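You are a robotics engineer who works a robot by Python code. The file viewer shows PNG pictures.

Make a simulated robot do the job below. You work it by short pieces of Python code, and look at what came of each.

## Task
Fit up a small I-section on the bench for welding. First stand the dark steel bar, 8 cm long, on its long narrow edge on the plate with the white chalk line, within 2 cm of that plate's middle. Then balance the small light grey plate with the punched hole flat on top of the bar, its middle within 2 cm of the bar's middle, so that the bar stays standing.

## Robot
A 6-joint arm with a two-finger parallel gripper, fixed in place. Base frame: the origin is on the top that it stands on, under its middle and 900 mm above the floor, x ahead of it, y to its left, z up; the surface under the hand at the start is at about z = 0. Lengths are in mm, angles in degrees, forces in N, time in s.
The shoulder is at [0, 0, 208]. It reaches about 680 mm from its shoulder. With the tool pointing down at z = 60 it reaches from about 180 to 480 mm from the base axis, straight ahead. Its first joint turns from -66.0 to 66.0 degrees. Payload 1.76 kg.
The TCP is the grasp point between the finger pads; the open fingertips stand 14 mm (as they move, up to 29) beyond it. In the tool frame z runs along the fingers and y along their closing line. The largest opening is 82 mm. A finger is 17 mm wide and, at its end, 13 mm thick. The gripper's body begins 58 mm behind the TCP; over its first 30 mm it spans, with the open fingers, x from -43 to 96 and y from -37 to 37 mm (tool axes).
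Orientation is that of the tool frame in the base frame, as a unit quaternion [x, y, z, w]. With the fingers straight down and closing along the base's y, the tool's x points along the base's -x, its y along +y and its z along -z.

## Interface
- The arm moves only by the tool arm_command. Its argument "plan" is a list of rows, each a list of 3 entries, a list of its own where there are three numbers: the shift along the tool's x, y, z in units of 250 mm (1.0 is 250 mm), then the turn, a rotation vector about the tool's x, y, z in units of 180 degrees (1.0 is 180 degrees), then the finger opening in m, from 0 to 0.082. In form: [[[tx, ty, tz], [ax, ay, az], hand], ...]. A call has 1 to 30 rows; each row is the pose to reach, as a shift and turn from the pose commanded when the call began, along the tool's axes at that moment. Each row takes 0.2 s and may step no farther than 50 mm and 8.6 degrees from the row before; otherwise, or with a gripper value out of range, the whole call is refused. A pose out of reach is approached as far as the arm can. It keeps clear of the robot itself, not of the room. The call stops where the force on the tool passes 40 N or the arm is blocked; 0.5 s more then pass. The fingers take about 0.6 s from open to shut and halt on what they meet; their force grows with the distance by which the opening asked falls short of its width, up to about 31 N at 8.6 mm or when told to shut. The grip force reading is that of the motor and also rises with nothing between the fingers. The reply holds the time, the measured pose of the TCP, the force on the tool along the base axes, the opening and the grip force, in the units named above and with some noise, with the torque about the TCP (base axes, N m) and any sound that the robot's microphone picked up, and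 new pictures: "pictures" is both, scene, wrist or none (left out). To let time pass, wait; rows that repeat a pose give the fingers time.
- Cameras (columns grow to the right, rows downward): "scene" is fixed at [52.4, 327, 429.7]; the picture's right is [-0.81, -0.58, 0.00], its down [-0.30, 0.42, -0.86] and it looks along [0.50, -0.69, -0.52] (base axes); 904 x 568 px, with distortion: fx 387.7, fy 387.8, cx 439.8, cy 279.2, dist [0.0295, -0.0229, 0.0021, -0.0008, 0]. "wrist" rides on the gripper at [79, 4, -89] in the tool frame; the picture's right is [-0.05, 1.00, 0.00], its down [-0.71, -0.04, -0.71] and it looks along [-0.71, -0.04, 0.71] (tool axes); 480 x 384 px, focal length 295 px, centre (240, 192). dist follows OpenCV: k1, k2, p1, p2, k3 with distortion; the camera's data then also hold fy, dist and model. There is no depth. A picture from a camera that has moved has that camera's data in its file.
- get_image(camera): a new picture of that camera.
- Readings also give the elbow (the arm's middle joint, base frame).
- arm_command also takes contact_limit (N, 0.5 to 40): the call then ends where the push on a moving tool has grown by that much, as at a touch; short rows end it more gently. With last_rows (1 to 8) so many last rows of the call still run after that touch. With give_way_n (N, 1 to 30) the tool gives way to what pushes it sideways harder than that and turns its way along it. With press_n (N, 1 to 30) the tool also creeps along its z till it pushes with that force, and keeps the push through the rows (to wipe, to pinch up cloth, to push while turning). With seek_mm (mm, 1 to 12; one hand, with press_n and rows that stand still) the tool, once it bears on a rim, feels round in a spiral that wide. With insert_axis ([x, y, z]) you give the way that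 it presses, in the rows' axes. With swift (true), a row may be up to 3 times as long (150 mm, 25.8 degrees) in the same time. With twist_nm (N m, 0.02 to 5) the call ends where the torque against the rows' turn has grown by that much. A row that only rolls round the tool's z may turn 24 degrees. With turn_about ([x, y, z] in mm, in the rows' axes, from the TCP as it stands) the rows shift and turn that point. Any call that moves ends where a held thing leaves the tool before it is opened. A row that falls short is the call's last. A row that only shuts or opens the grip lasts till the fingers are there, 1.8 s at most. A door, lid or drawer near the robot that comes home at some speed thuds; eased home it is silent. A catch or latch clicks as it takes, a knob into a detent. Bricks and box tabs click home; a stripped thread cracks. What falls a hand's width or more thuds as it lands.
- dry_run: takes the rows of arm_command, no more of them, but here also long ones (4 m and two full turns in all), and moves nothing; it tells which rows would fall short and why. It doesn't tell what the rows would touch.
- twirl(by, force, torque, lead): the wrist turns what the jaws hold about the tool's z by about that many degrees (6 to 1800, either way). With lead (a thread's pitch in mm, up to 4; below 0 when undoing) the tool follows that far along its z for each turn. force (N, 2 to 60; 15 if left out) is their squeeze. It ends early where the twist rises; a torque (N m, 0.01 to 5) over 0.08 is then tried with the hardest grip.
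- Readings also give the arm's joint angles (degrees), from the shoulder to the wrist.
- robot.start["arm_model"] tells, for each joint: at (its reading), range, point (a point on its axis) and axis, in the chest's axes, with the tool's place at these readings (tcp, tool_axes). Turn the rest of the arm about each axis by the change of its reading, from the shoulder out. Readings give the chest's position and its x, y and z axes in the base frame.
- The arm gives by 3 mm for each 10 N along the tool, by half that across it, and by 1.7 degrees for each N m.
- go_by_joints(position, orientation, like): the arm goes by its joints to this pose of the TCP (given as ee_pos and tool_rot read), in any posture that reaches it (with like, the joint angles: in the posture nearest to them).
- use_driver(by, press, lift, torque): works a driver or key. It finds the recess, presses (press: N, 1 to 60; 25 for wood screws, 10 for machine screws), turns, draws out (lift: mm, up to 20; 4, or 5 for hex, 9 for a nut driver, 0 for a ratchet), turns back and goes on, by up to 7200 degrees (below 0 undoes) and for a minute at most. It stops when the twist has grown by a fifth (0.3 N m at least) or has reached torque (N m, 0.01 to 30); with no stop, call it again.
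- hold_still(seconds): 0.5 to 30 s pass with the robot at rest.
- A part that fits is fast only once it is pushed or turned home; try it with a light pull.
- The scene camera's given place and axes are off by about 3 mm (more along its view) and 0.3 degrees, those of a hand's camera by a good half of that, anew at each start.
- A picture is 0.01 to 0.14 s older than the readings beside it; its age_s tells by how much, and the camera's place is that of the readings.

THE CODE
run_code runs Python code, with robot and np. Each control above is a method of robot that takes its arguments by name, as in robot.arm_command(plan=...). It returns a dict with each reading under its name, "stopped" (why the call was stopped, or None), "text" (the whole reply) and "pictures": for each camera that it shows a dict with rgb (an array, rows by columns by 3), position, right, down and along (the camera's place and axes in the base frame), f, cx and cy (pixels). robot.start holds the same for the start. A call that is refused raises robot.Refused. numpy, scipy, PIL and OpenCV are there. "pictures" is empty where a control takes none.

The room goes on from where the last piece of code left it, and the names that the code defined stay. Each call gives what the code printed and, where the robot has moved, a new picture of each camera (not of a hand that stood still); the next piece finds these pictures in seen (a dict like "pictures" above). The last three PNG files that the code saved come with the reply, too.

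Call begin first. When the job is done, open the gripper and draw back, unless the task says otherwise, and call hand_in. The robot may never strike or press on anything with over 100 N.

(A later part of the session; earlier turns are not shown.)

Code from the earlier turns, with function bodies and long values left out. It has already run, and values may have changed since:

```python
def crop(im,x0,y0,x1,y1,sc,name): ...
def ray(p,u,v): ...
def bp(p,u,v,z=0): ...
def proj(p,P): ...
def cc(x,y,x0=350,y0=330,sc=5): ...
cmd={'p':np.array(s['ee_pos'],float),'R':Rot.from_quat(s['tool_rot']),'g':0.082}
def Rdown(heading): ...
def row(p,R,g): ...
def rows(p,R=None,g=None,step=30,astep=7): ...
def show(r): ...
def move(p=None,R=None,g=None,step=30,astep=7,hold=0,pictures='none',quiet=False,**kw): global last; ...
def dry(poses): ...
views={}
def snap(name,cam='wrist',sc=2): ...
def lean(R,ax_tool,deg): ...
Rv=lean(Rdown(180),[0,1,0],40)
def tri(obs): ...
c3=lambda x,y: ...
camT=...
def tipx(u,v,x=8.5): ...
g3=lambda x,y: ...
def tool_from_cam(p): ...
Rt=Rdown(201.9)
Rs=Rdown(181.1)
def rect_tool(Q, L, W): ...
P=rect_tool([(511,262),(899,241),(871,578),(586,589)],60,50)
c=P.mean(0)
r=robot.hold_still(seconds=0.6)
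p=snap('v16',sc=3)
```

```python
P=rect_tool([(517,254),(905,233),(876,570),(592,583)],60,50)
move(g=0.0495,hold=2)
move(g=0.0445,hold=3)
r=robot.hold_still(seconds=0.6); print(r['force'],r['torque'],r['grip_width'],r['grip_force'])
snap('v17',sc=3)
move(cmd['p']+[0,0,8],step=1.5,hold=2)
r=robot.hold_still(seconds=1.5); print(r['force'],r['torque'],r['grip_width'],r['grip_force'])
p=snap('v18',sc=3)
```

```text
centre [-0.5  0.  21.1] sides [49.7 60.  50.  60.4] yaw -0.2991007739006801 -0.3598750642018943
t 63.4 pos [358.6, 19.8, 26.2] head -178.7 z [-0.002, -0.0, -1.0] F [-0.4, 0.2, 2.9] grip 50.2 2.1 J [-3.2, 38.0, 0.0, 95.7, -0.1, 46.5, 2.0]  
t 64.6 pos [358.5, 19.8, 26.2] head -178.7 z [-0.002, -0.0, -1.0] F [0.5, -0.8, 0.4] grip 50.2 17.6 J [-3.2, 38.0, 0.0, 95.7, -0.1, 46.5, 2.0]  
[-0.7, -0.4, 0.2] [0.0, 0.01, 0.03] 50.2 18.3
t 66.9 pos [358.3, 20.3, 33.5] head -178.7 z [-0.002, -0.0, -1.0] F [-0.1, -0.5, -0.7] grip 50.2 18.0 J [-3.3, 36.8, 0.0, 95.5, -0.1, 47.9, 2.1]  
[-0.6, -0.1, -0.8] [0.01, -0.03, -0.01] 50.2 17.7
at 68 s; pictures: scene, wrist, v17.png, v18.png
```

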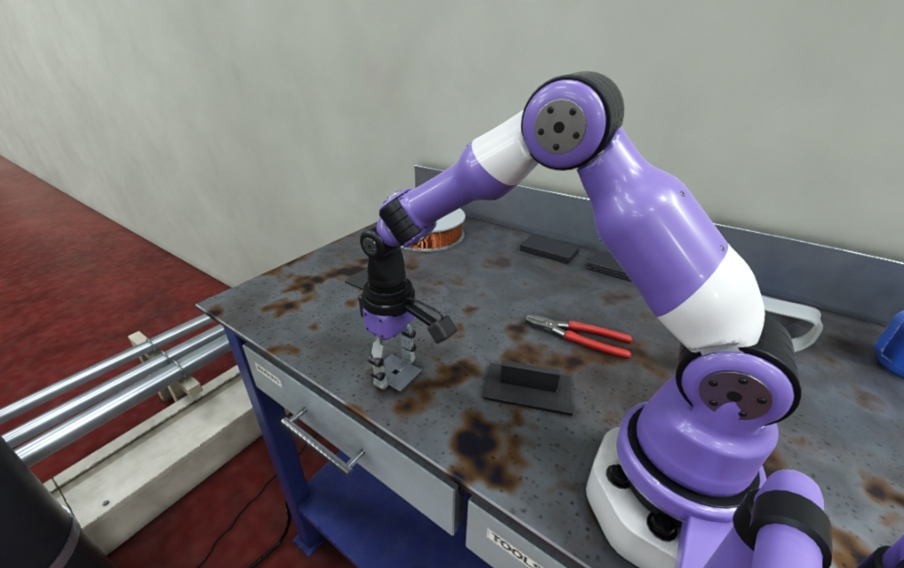

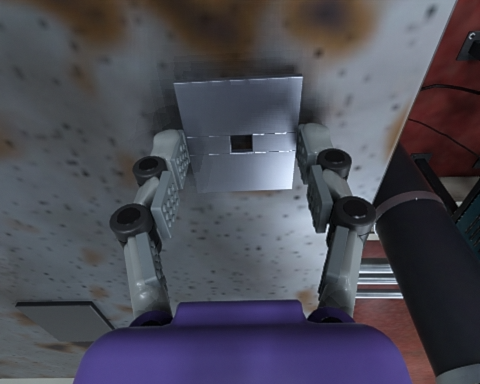

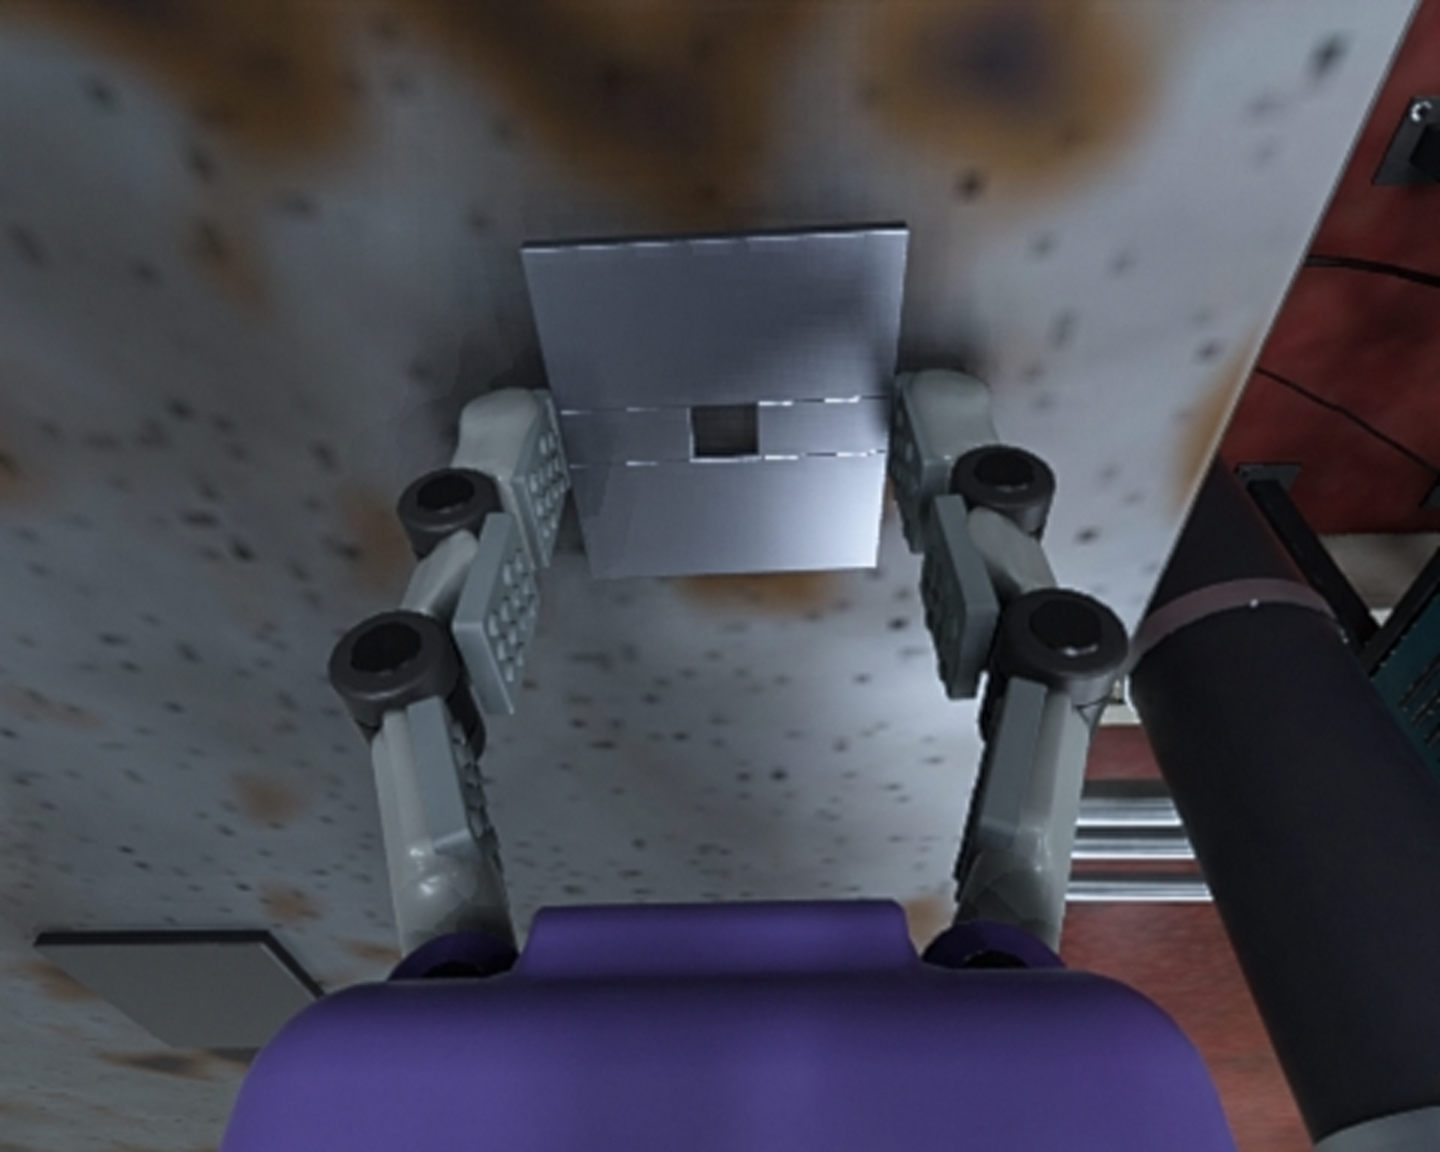

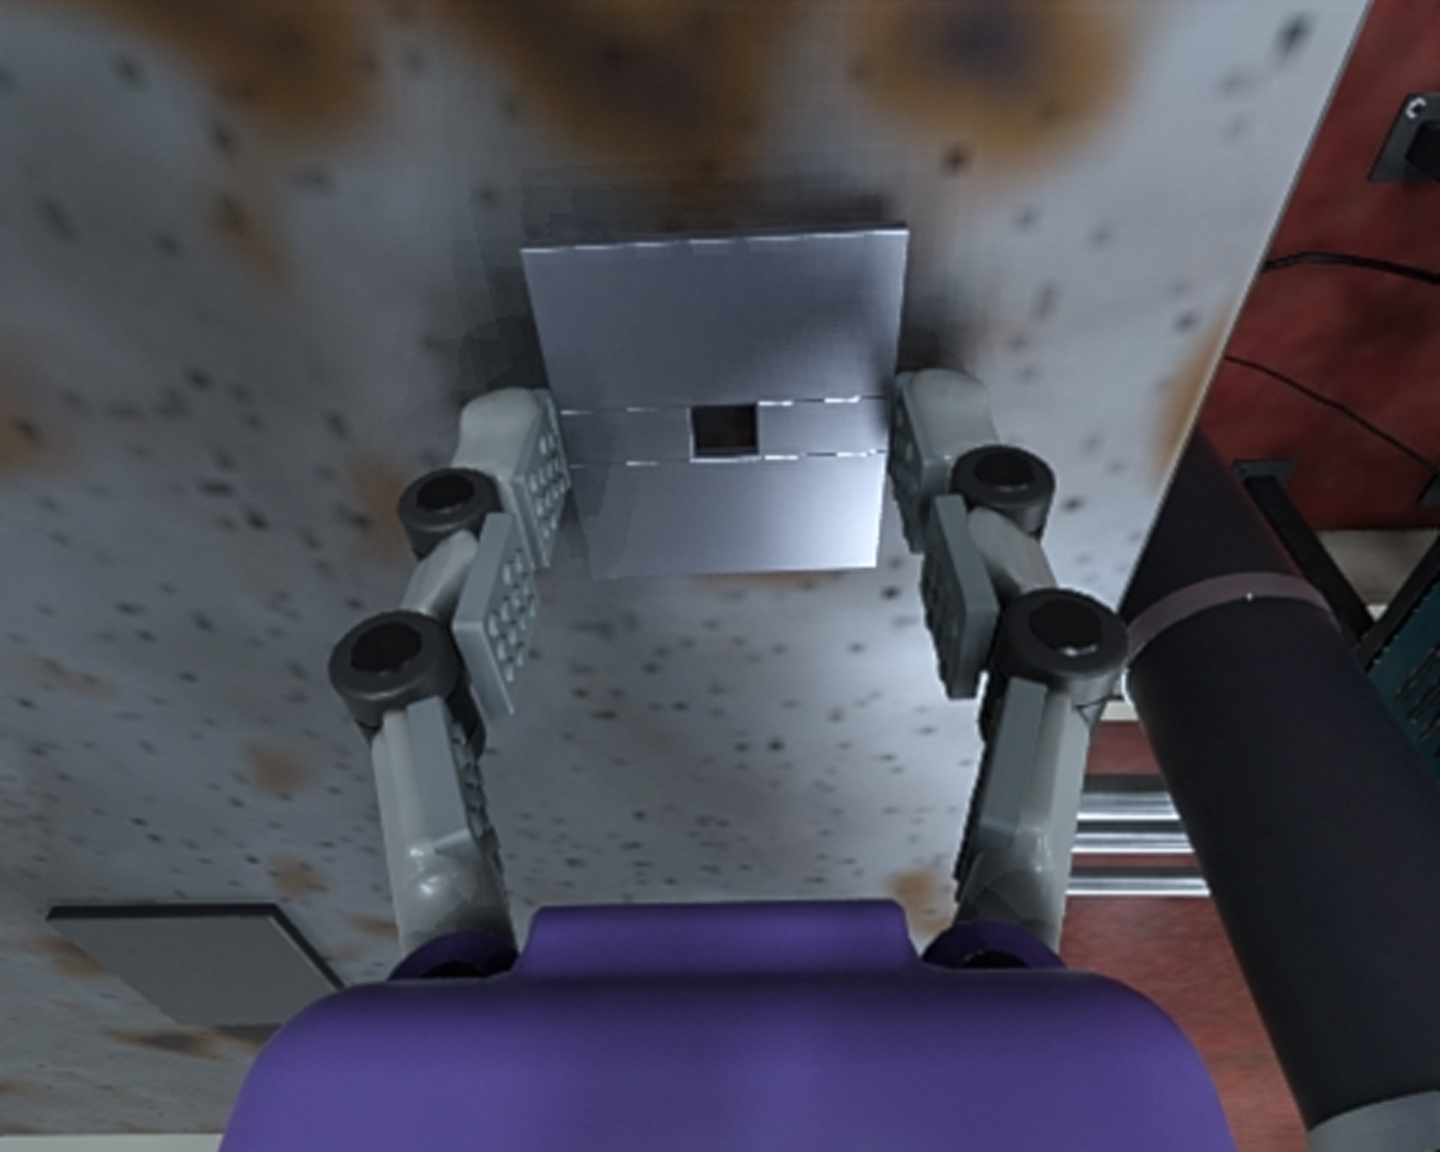

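```python
Pl=rect_tool([(521,251),(908,230),(877,567),(594,579)],60,50)
move([356.5,21,92],step=8)
move([188.5,-72,92],Rt,step=12,astep=3,hold=2)
move([188.5,-72,79],step=3,hold=3)
p=snap('v19',sc=3); print(cmd['p'],tool_from_cam(p)[0])
```

```text
centre [-0.5  0.4 21.9] sides [49.8 60.  49.9 60.3] yaw -0.15273344158531693 -0.21664627105149759
t 70.4 pos [355.5, 21.3, 92.3] head -178.7 z [-0.002, -0.0, -1.0] F [0.4, -1.2, -0.6] grip 50.2 18.0 J [-3.5, 28.9, 0.0, 93.3, -0.1, 58.0, 2.2]  
t 74.2 pos [188.4, -69.6, 89.0] head -158.4 z [0.001, -0.004, -1.0] F [-0.8, -0.7, -0.5] grip 50.2 17.7 J [20.2, -5.0, 0.0, 139.1, 0.2, 45.8, -42.0]  
t 75.9 pos [187.6, -71.3, 78.9] head -158.0 z [0.003, -0.004, -1.0] F [-0.2, 0.5, -0.7] grip 50.2 17.8 J [20.7, -2.8, 0.0, 140.1, 0.1, 42.6, -42.8]  
[188.5 -72.   79. ] [188.2 -70.7  77.9]
at 76 s; pictures: scene, wrist, v19.png
```

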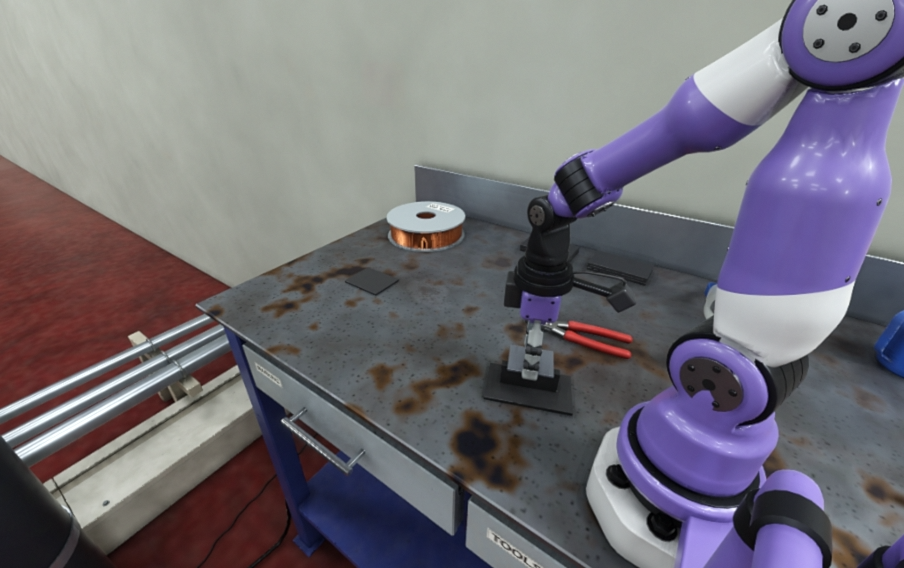

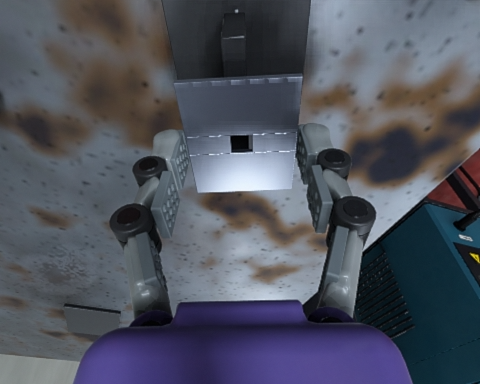

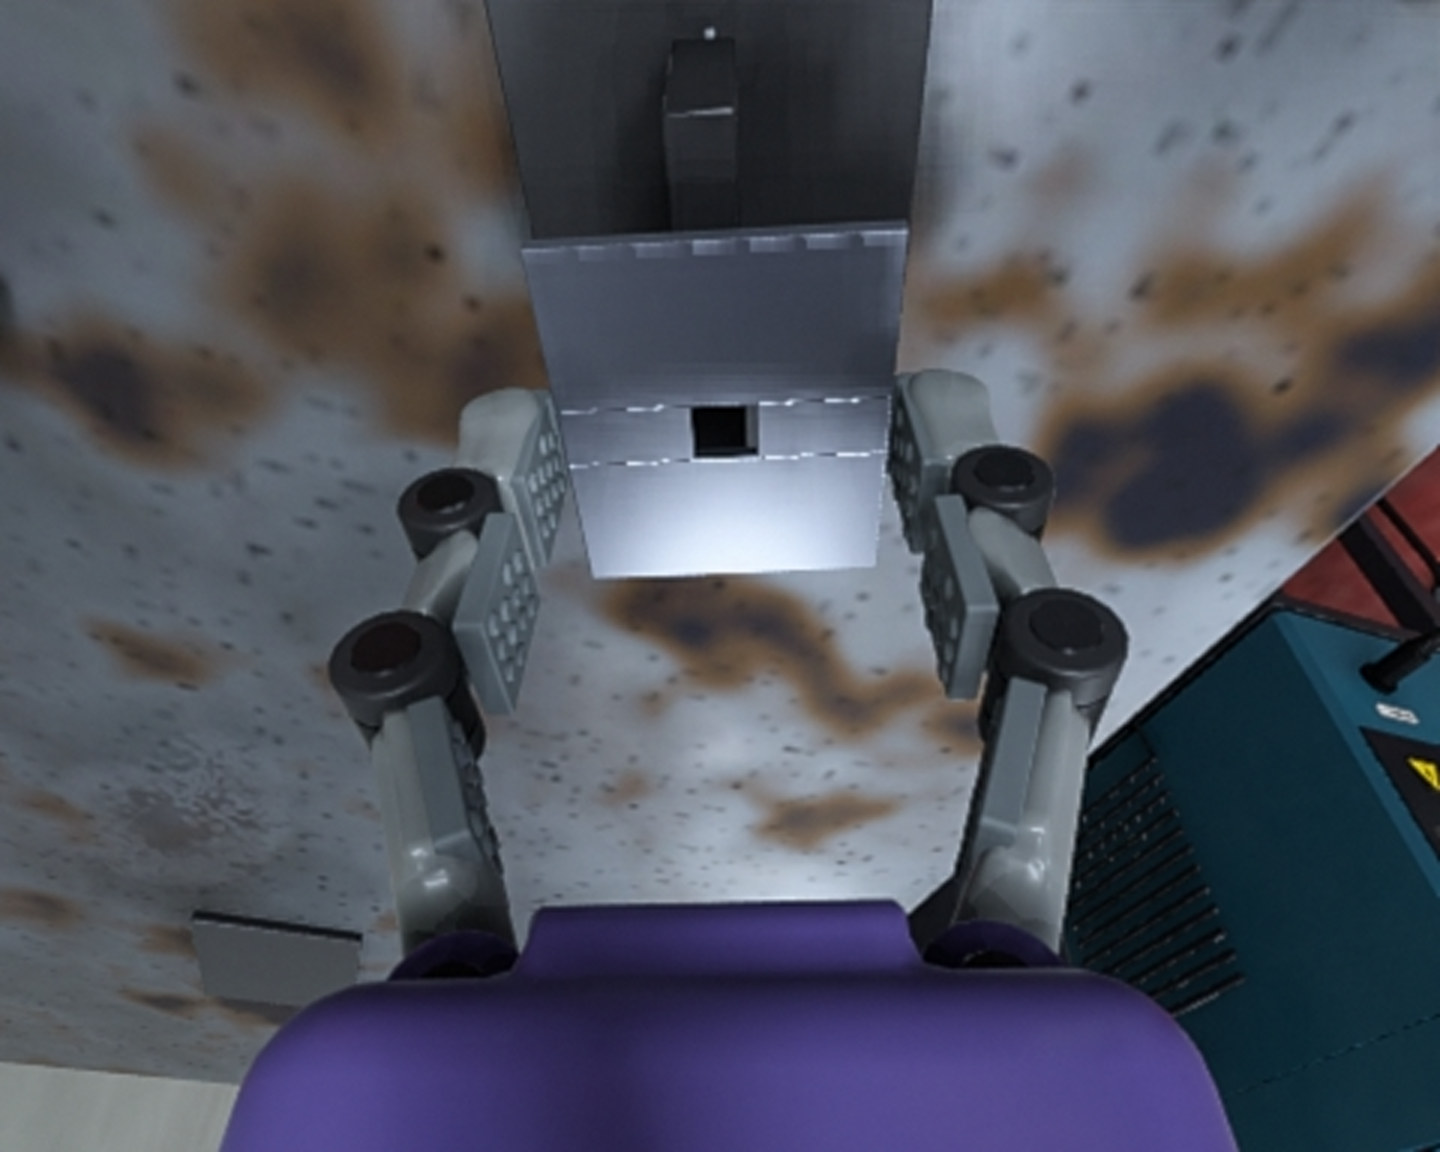

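```python
def tz(q,z):
    d=ray(camT,*c3(*q)); o=camT['position']; return o+d*(z-o[2])/d[2]
a,b=tz((664,115),39.5),tz((735,110),39.5); print(a,b,(a+b)/2)
dy=(a+b)[1]/2-0.4
move(cmd['p']+cmd['R'].apply([0,dy,9.5]),step=2,hold=3)
p=snap('v20',sc=3); print(cmd['p'],tool_from_cam(p)[0])
```

```text
[39.4 -5.8 39.5] [39.5  3.8 39.5] [39.5 -1.  39.5]
t 77.6 pos [187.7, -72.6, 67.4] head -158.0 z [0.003, -0.004, -1.0] F [-0.3, 0.0, -0.6] grip 50.2 17.1 J [20.9, -0.5, 0.0, 140.7, 0.1, 39.7, -43.1]  
[189.  -73.3  69.5] [187.9 -72.5  69.2]
at 78 s; pictures: scene, wrist, v20.png
```

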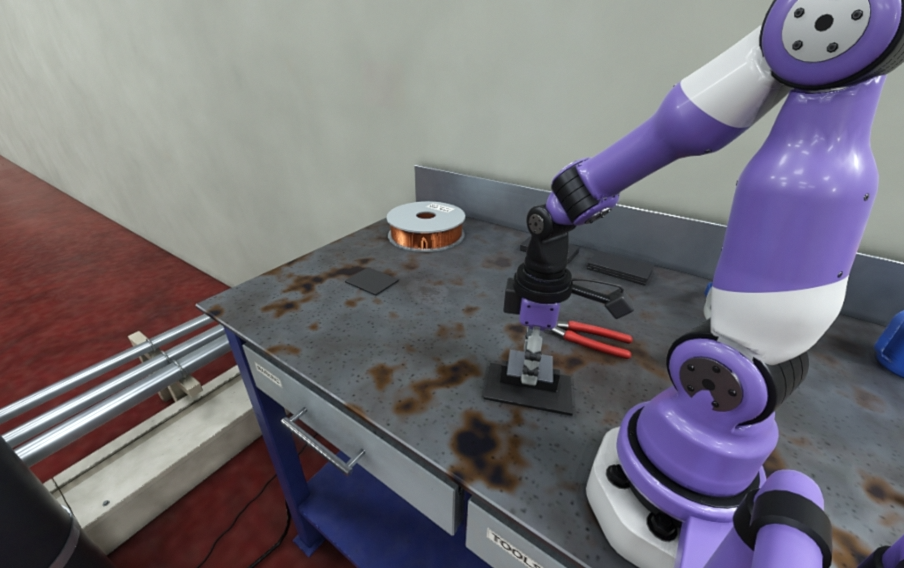

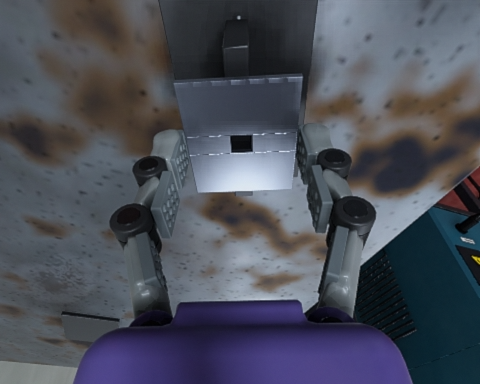

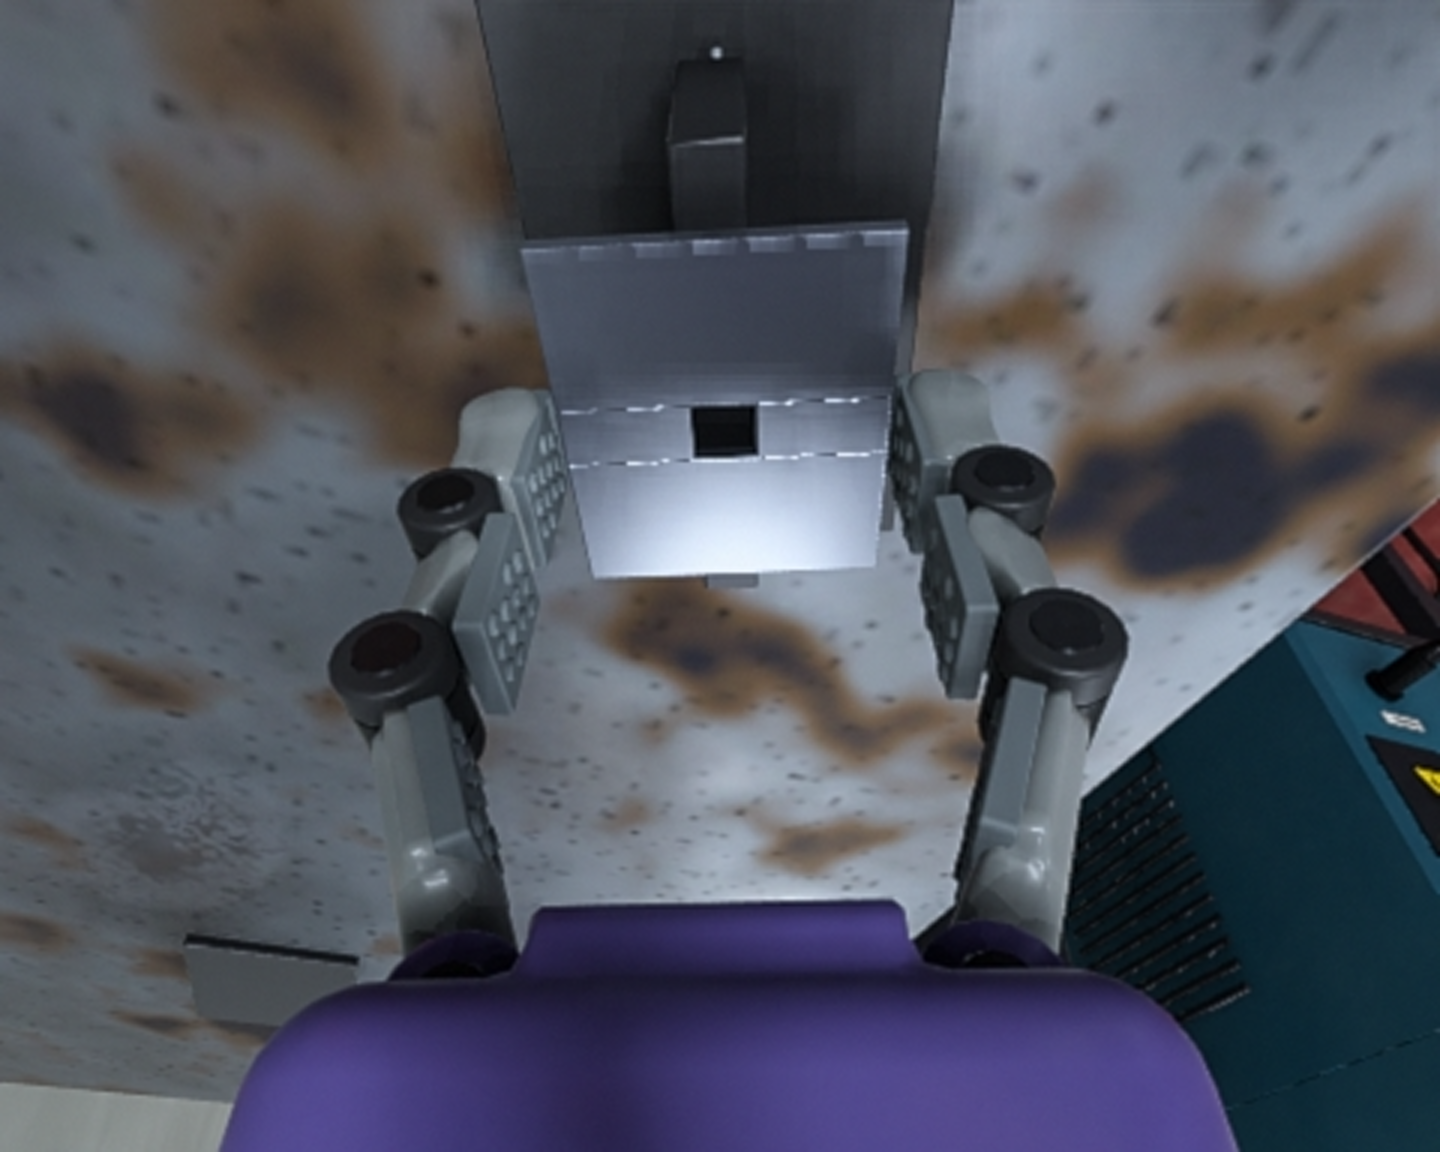

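```python
Pb_=rect_tool([(669,145),(745,140),(759,586),(706,588)],80,9.7)
dy=Pb_.mean(0)[1]-0.4; print(dy)
move(cmd['p']+cmd['R'].apply([0,np.clip(dy,-1,1),2]),step=1,hold=2)
p0=cmd['p'].copy()
r=move(p0+[0,0,-6],step=0.3,contact_limit=2)
cmd['R']=Rt
r=robot.hold_still(seconds=1.5); show(r); print(r['torque'])
p=snap('v21',sc=3); print(p0,cmd['p'],tool_from_cam(p)[0])
```

```text
centre [-0.5 -0.1 28.2] sides [ 9.6 79.9 10.  79.9] yaw 0.2965256673570304 -0.23880142703016277
-0.46654276744404133
t 78.7 pos [189.4, -72.7, 66.4] head -158.0 z [0.0, -0.002, -1.0] F [0.3, 0.4, 3.2] grip 50.2 17.7 J [21.0, 0.2, 0.0, 140.4, 0.2, 39.3, -43.2]  
time: 79.9
ee_pos: [189.4, -72.9, 66.4]
tool_rot: [-0.191, 0.982, -0.002, 0.001]
force: [0.4, -0.2, -0.7]
torque: [-0.02, 0.04, 0.01]
grip_width: 50.2
grip_force: 18.1
joint angles: [21.1, 0.2, 0.0, 140.4, 0.2, 39.3, -43.3]
elbow: [26.1, -8.0, 435.3]
joints allow a turn about the tool's z of: [210.0, -120.0]
chest position: [0.7, -0.5, 208.1]
chest axes: [[1.0, 0.0, 0.0], [0.0, 1.0, 0.0], [0.0, 0.0, 1.0]]
stopped in row 4: the force on the tool changed by as much as was asked; the commanded pose now lies on the row's line, as far along as the tool got
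t 79.9 pos [189.4, -72.9, 66.4] head -158.0 z [0.003, -0.004, -1.0] F [0.4, -0.2, -0.7] grip 50.2 18.1 J [21.1, 0.2, 0.0, 140.4, 0.2, 39.3, -43.3] STOP stopped in row 4: the force on the tool changed by as much as was asked; the commanded pose now lies on the row's line, as far along as the tool got
t 81.4 pos [189.5, -72.9, 66.4] head -158.0 z [0.003, -0.004, -1.0] F [0.1, 0.2, 0.4] grip 50.2 17.6 J [21.1, 0.2, 0.0, 140.4, 0.2, 39.3, -43.3]  
[-0.02, 0.04, 0.01]
[189.2 -73.7  67.5] [189.4 -72.9  66.4] [188.9 -73.2  67.6]
at 81 s; pictures: scene, wrist, v21.png
```

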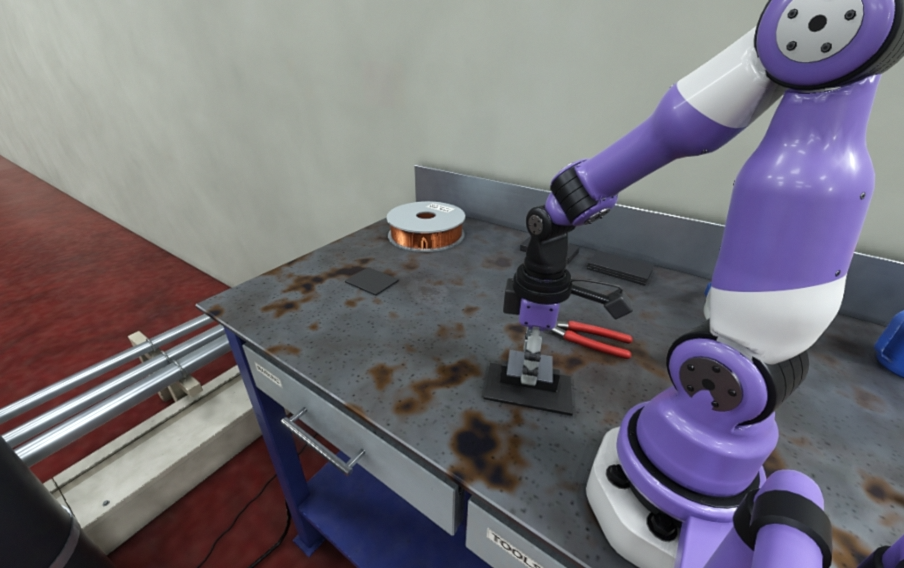

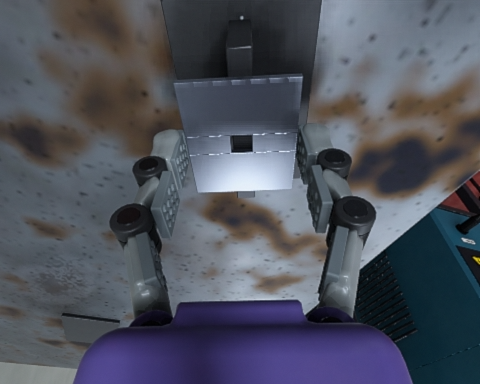

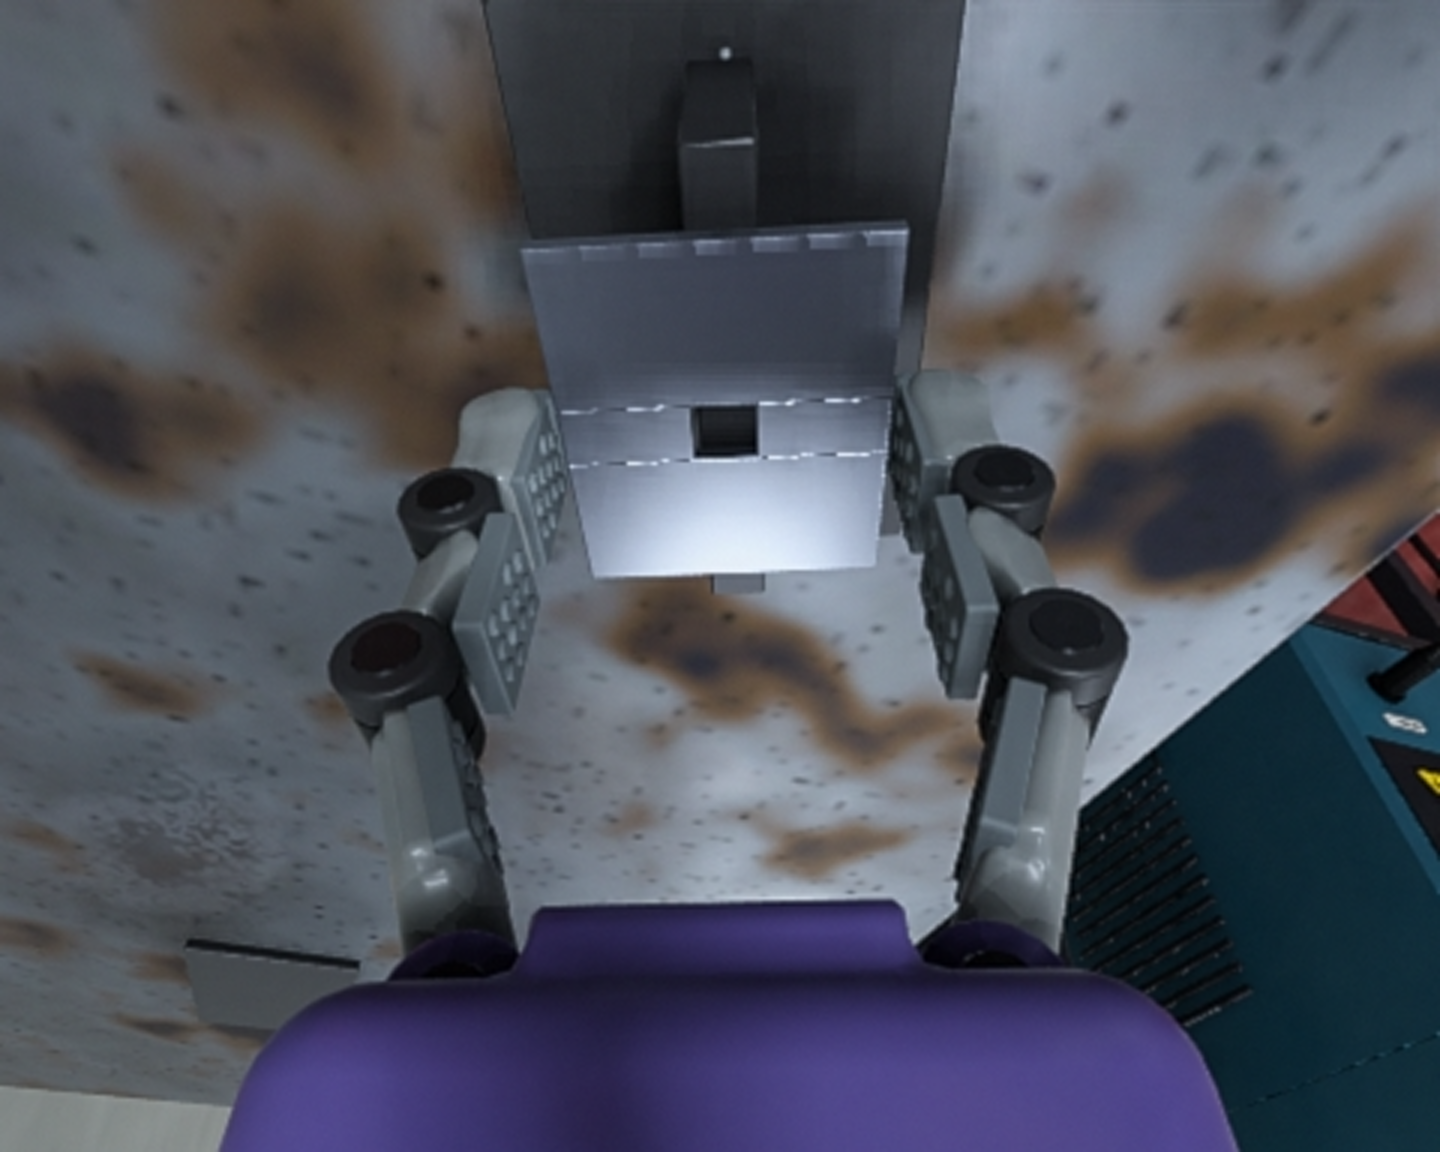

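```python
Pb_=rect_tool([(679,147),(756,141),(765,591),(712,594)],80,9.7)
for i in range(2):
    r=robot.hold_still(seconds=3); print(r['force'],r['torque'])
```

```text
centre [-0.2  1.2 26.4] sides [ 9.6 79.9 10.  80. ] yaw 0.45688615866758 -1.3665468973686201
[1.0, -0.5, 0.1] [0.03, 0.0, -0.01]
[0.6, 0.7, 0.4] [-0.04, 0.06, 0.01]
at 87 s; pictures: scene, wrist
```

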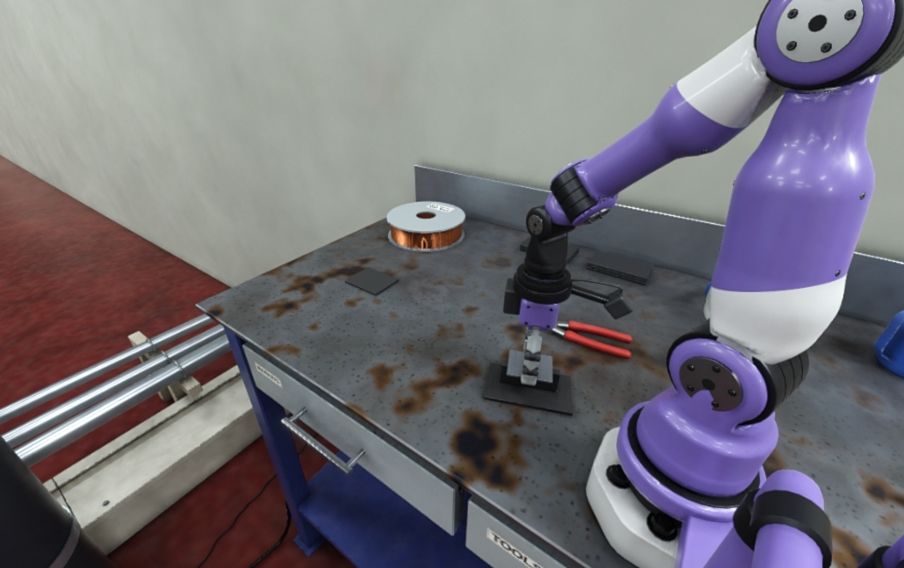

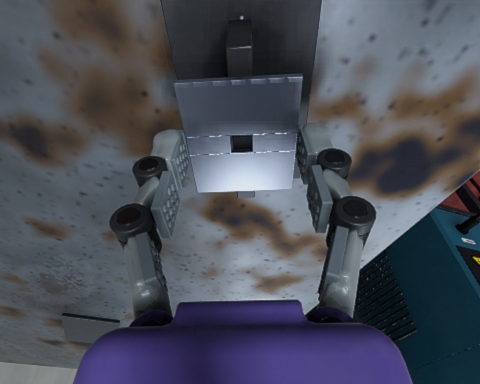

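```python
move(g=0.0485,hold=2)
move(g=0.053,hold=3)
move(g=0.062,hold=2)
move(g=0.076,hold=3)
r=robot.hold_still(seconds=1.5); print(r['text'])
p=snap('v22',sc=3)
```

```text
t 88.2 pos [189.5, -72.9, 66.4] head -158.0 z [0.0, -0.002, -1.0] F [-0.2, -0.1, 0.9] grip 50.2 6.7 J [21.1, 0.2, 0.0, 140.4, 0.2, 39.3, -43.3]  
t 89.2 pos [189.5, -72.9, 66.4] head -158.0 z [0.002, -0.002, -1.0] F [0.0, -0.1, 0.1] grip 52.7 0.1 J [21.1, 0.2, 0.0, 140.4, 0.2, 39.3, -43.3]  
t 90.4 pos [189.5, -72.9, 66.4] head -158.0 z [0.002, -0.002, -1.0] F [0.1, 0.4, 1.0] grip 61.8 0.0 J [21.1, 0.2, 0.0, 140.4, 0.2, 39.3, -43.3]  
t 91.8 pos [189.5, -72.9, 66.4] head -158.0 z [0.002, -0.002, -1.0] F [0.1, -0.8, 0.1] grip 75.8 0.1 J [21.1, 0.2, 0.0, 140.4, 0.2, 39.3, -43.3]  
time: 93.3
ee_pos: [189.5, -72.9, 66.4]
tool_rot: [-0.191, 0.982, -0.001, 0.001]
force: [0.3, -0.1, 0.2]
mean force: [-0.08, 0.02, -0.15]
torque: [-0.01, 0.01, 0.02]
grip_width: 75.8
grip_force: 0.0
joint angles: [21.1, 0.2, 0.0, 140.4, 0.2, 39.3, -43.3]
elbow: [26.1, -8.0, 435.3]
chest position: [0.7, -0.5, 208.1]
chest axes: [[1.0, 0.0, 0.0], [0.0, 1.0, 0.0], [0.0, 0.0, 1.0]]
at 93 s; pictures: scene, wrist, v22.png
```

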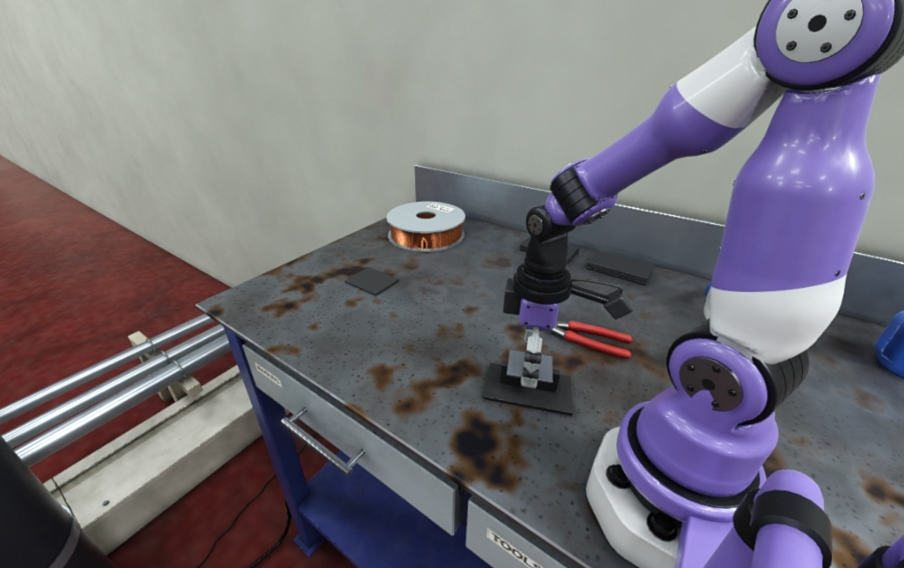

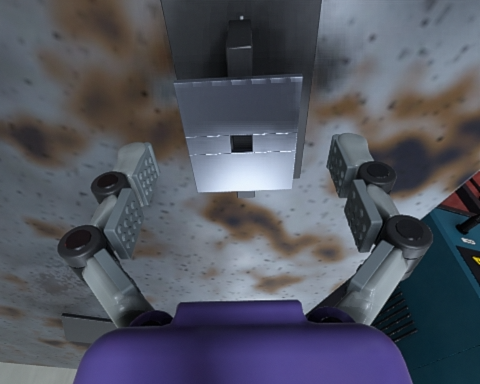

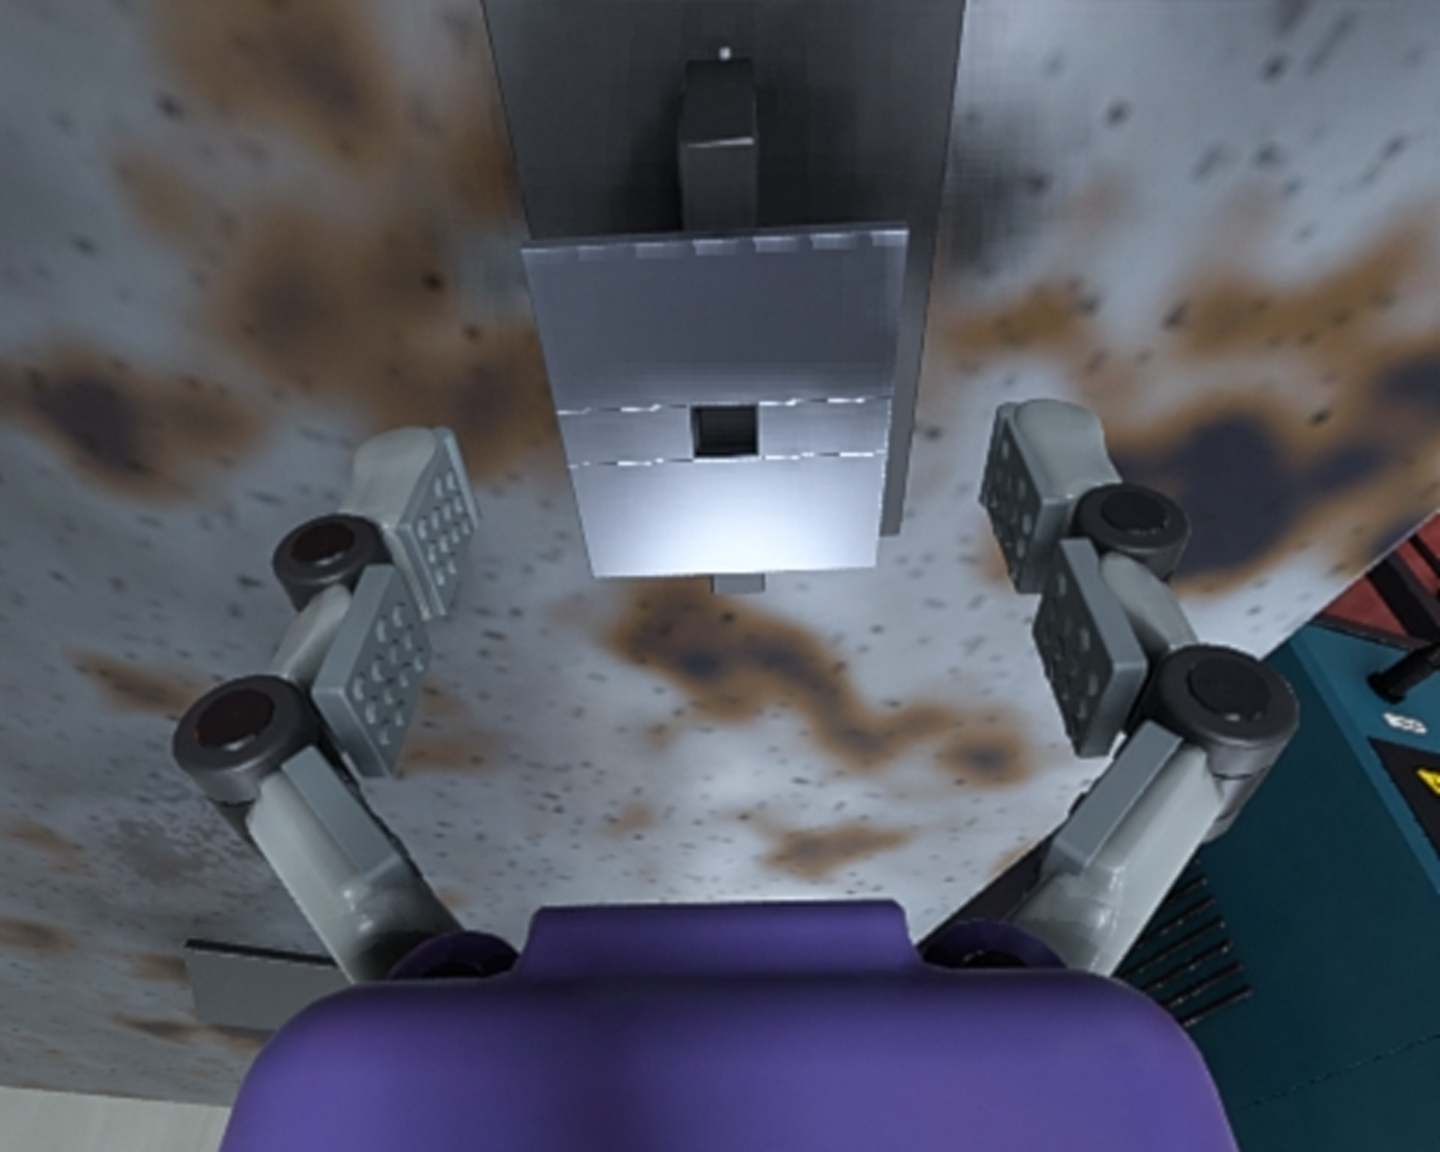

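```python
move(cmd['p']+[0,0,60],g=0.082,step=8)
move([215,-65,135],Rv,step=15,astep=5,hold=2)
p=snap('v23',sc=3)
move([320,-53,230],Rdown(180),step=20,astep=5)
r=robot.hold_still(seconds=6); print(r['text'])
p=snap('s_end','scene',sc=0); crop(p['rgb'],460,320,600,430,8,'end.png')
```

```text
t 95.4 pos [187.0, -73.3, 126.6] head -158.0 z [0.002, -0.002, -1.0] F [-0.4, -0.8, -0.6] grip 82.2 0.0 J [21.4, -11.2, 0.0, 134.8, 0.2, 56.3, -43.7]  
t 97.8 pos [211.7, -63.8, 133.5] head -176.8 z [-0.57, -0.016, -0.821] F [0.5, -0.6, 0.2] grip 82.2 0.0 J [2.3, 30.6, 0.0, 94.5, 77.6, 87.8, -82.1]  
t 99.9 pos [306.4, -49.3, 237.5] head -177.3 z [0.089, 0.018, -0.996] F [0.2, -0.1, -0.3] grip 82.2 0.1 J [12.2, 4.8, 0.0, 92.0, -10.3, 78.2, -4.8]  
time: 105.9
ee_pos: [306.2, -49.3, 237.2]
tool_rot: [-0.024, 0.999, 0.007, 0.044]
force: [-0.1, -0.8, -0.9]
mean force: [0.06, -0.02, 0.0]
torque: [-0.01, 0.03, 0.02]
grip_width: 82.2
grip_force: 0.1
joint angles: [12.2, 4.8, 0.0, 92.1, -10.3, 78.2, -4.8]
elbow: [43.9, -9.7, 434.6]
chest position: [0.7, -0.5, 208.1]
chest axes: [[1.0, 0.0, 0.0], [0.0, 1.0, 0.0], [0.0, 0.0, 1.0]]
at 106 s; pictures: scene, wrist, v23.png, end.png
```

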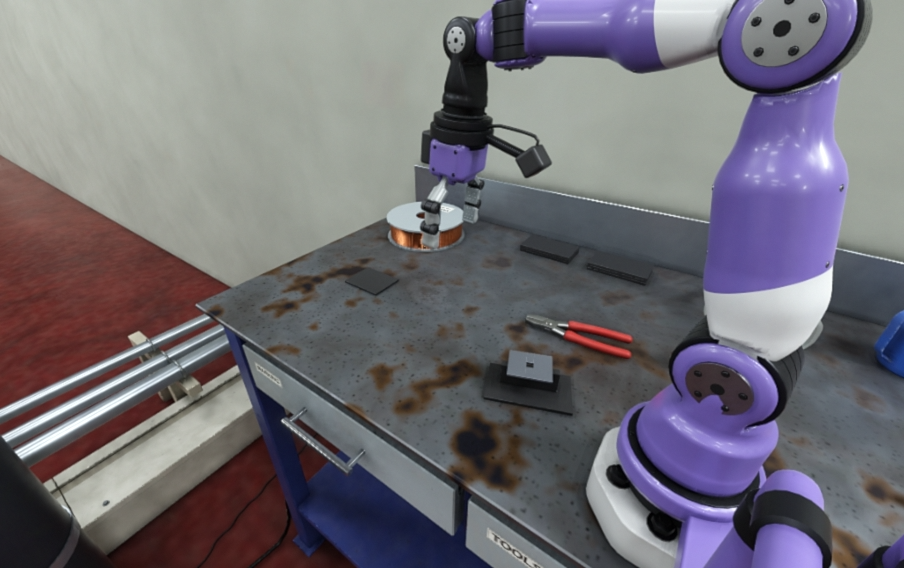

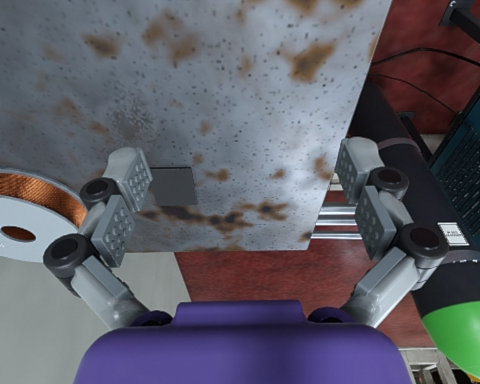

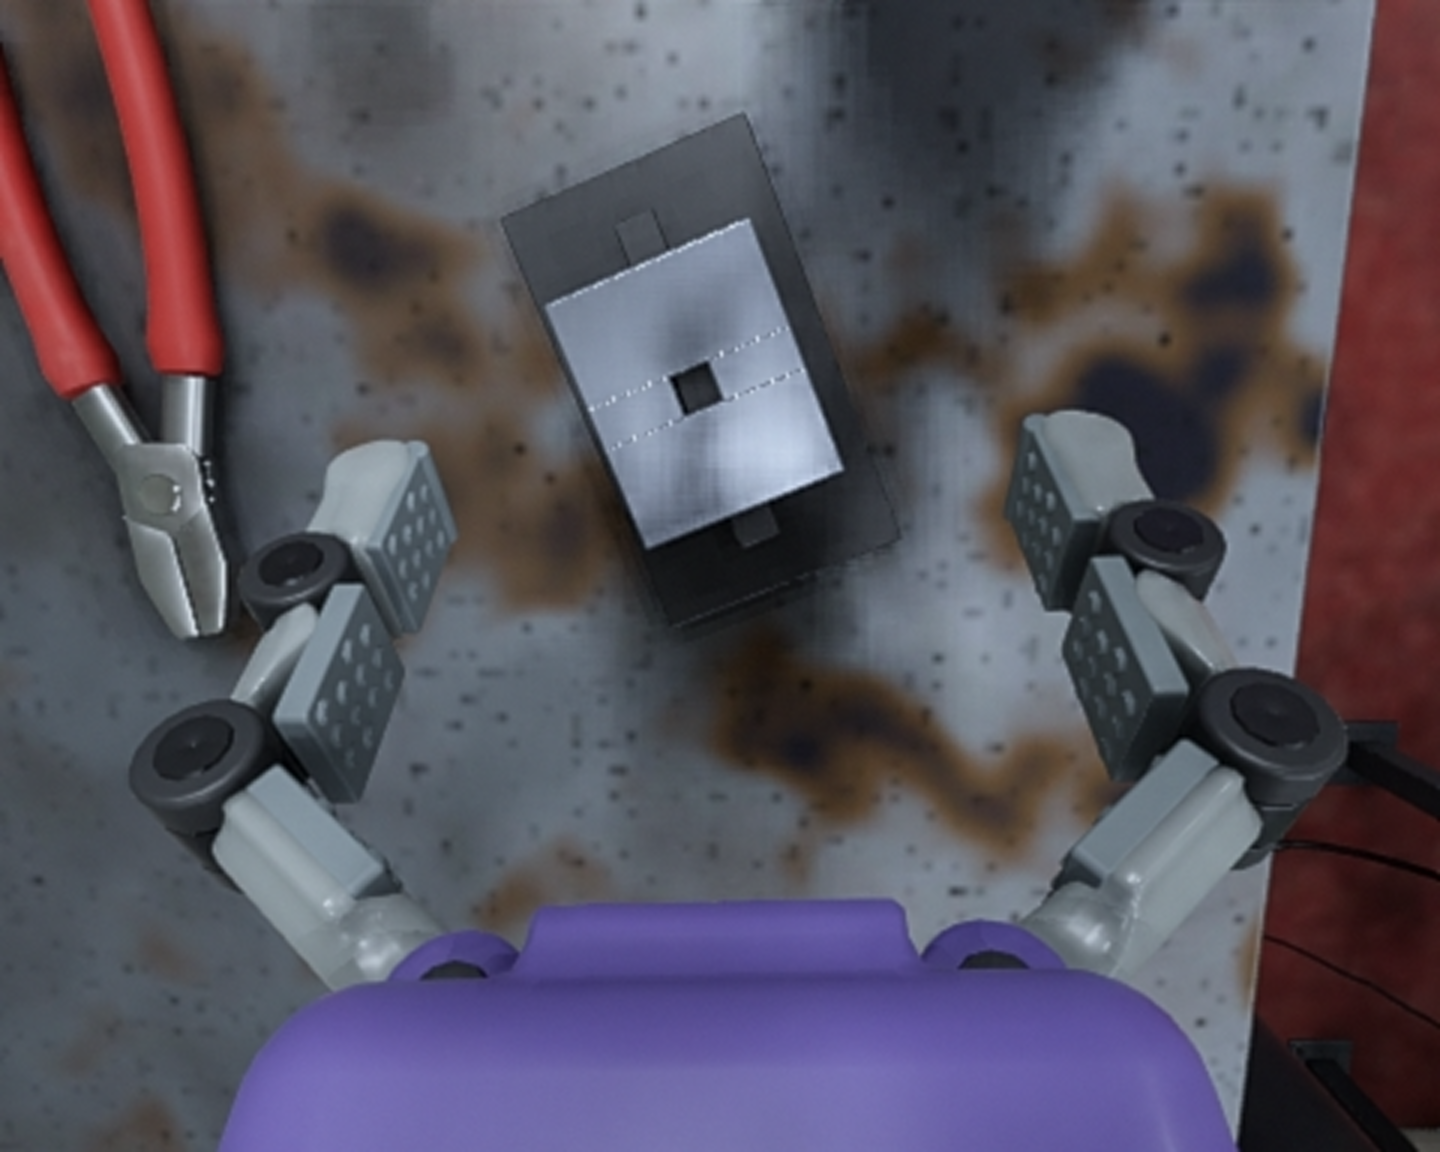

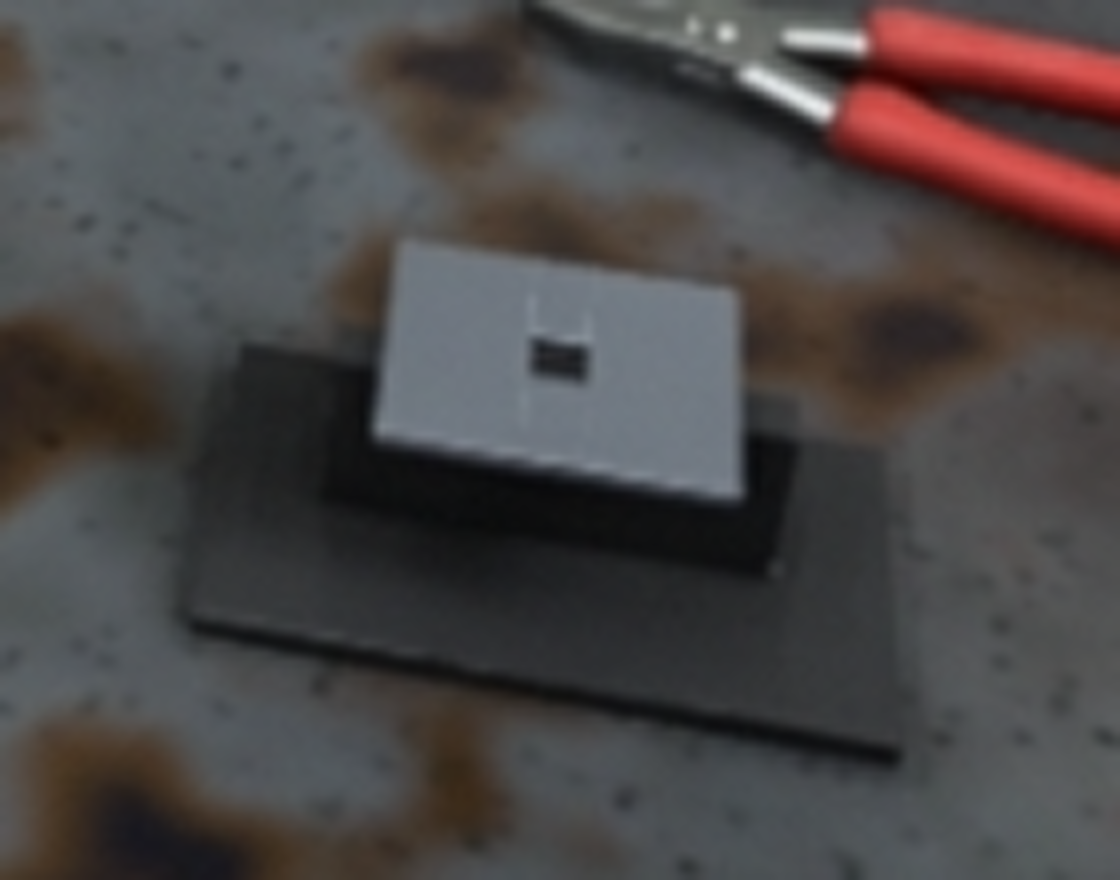

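```python
v=views['v23']
for n,Q,z in (('base',[(501,218),(744,112),(901,538),(671,627)],6),('bar',[(615,223),(653,208),(779,534),(743,548)],40),('top',[(546,305),(749,220),(843,469),(646,549)],44)):
    P=np.array([bp(v,*c3(*q),z) for q in Q]); print(n,P.mean(0),np.linalg.norm(P-np.roll(P,1,0),axis=1))
```

```text
base [186.9 -71.2   6. ] [119.2  69.1 119.3  69.6]
bar [188.3 -71.7  40. ] [80.3  9.3 80.   9.3]
top [189.8 -72.3  44. ] [60.1 49.4 59.4 50.1]
at 106 s; pictures: none, as the robot has not moved
```

Request:
hand_in()

```text
Handed in.
```

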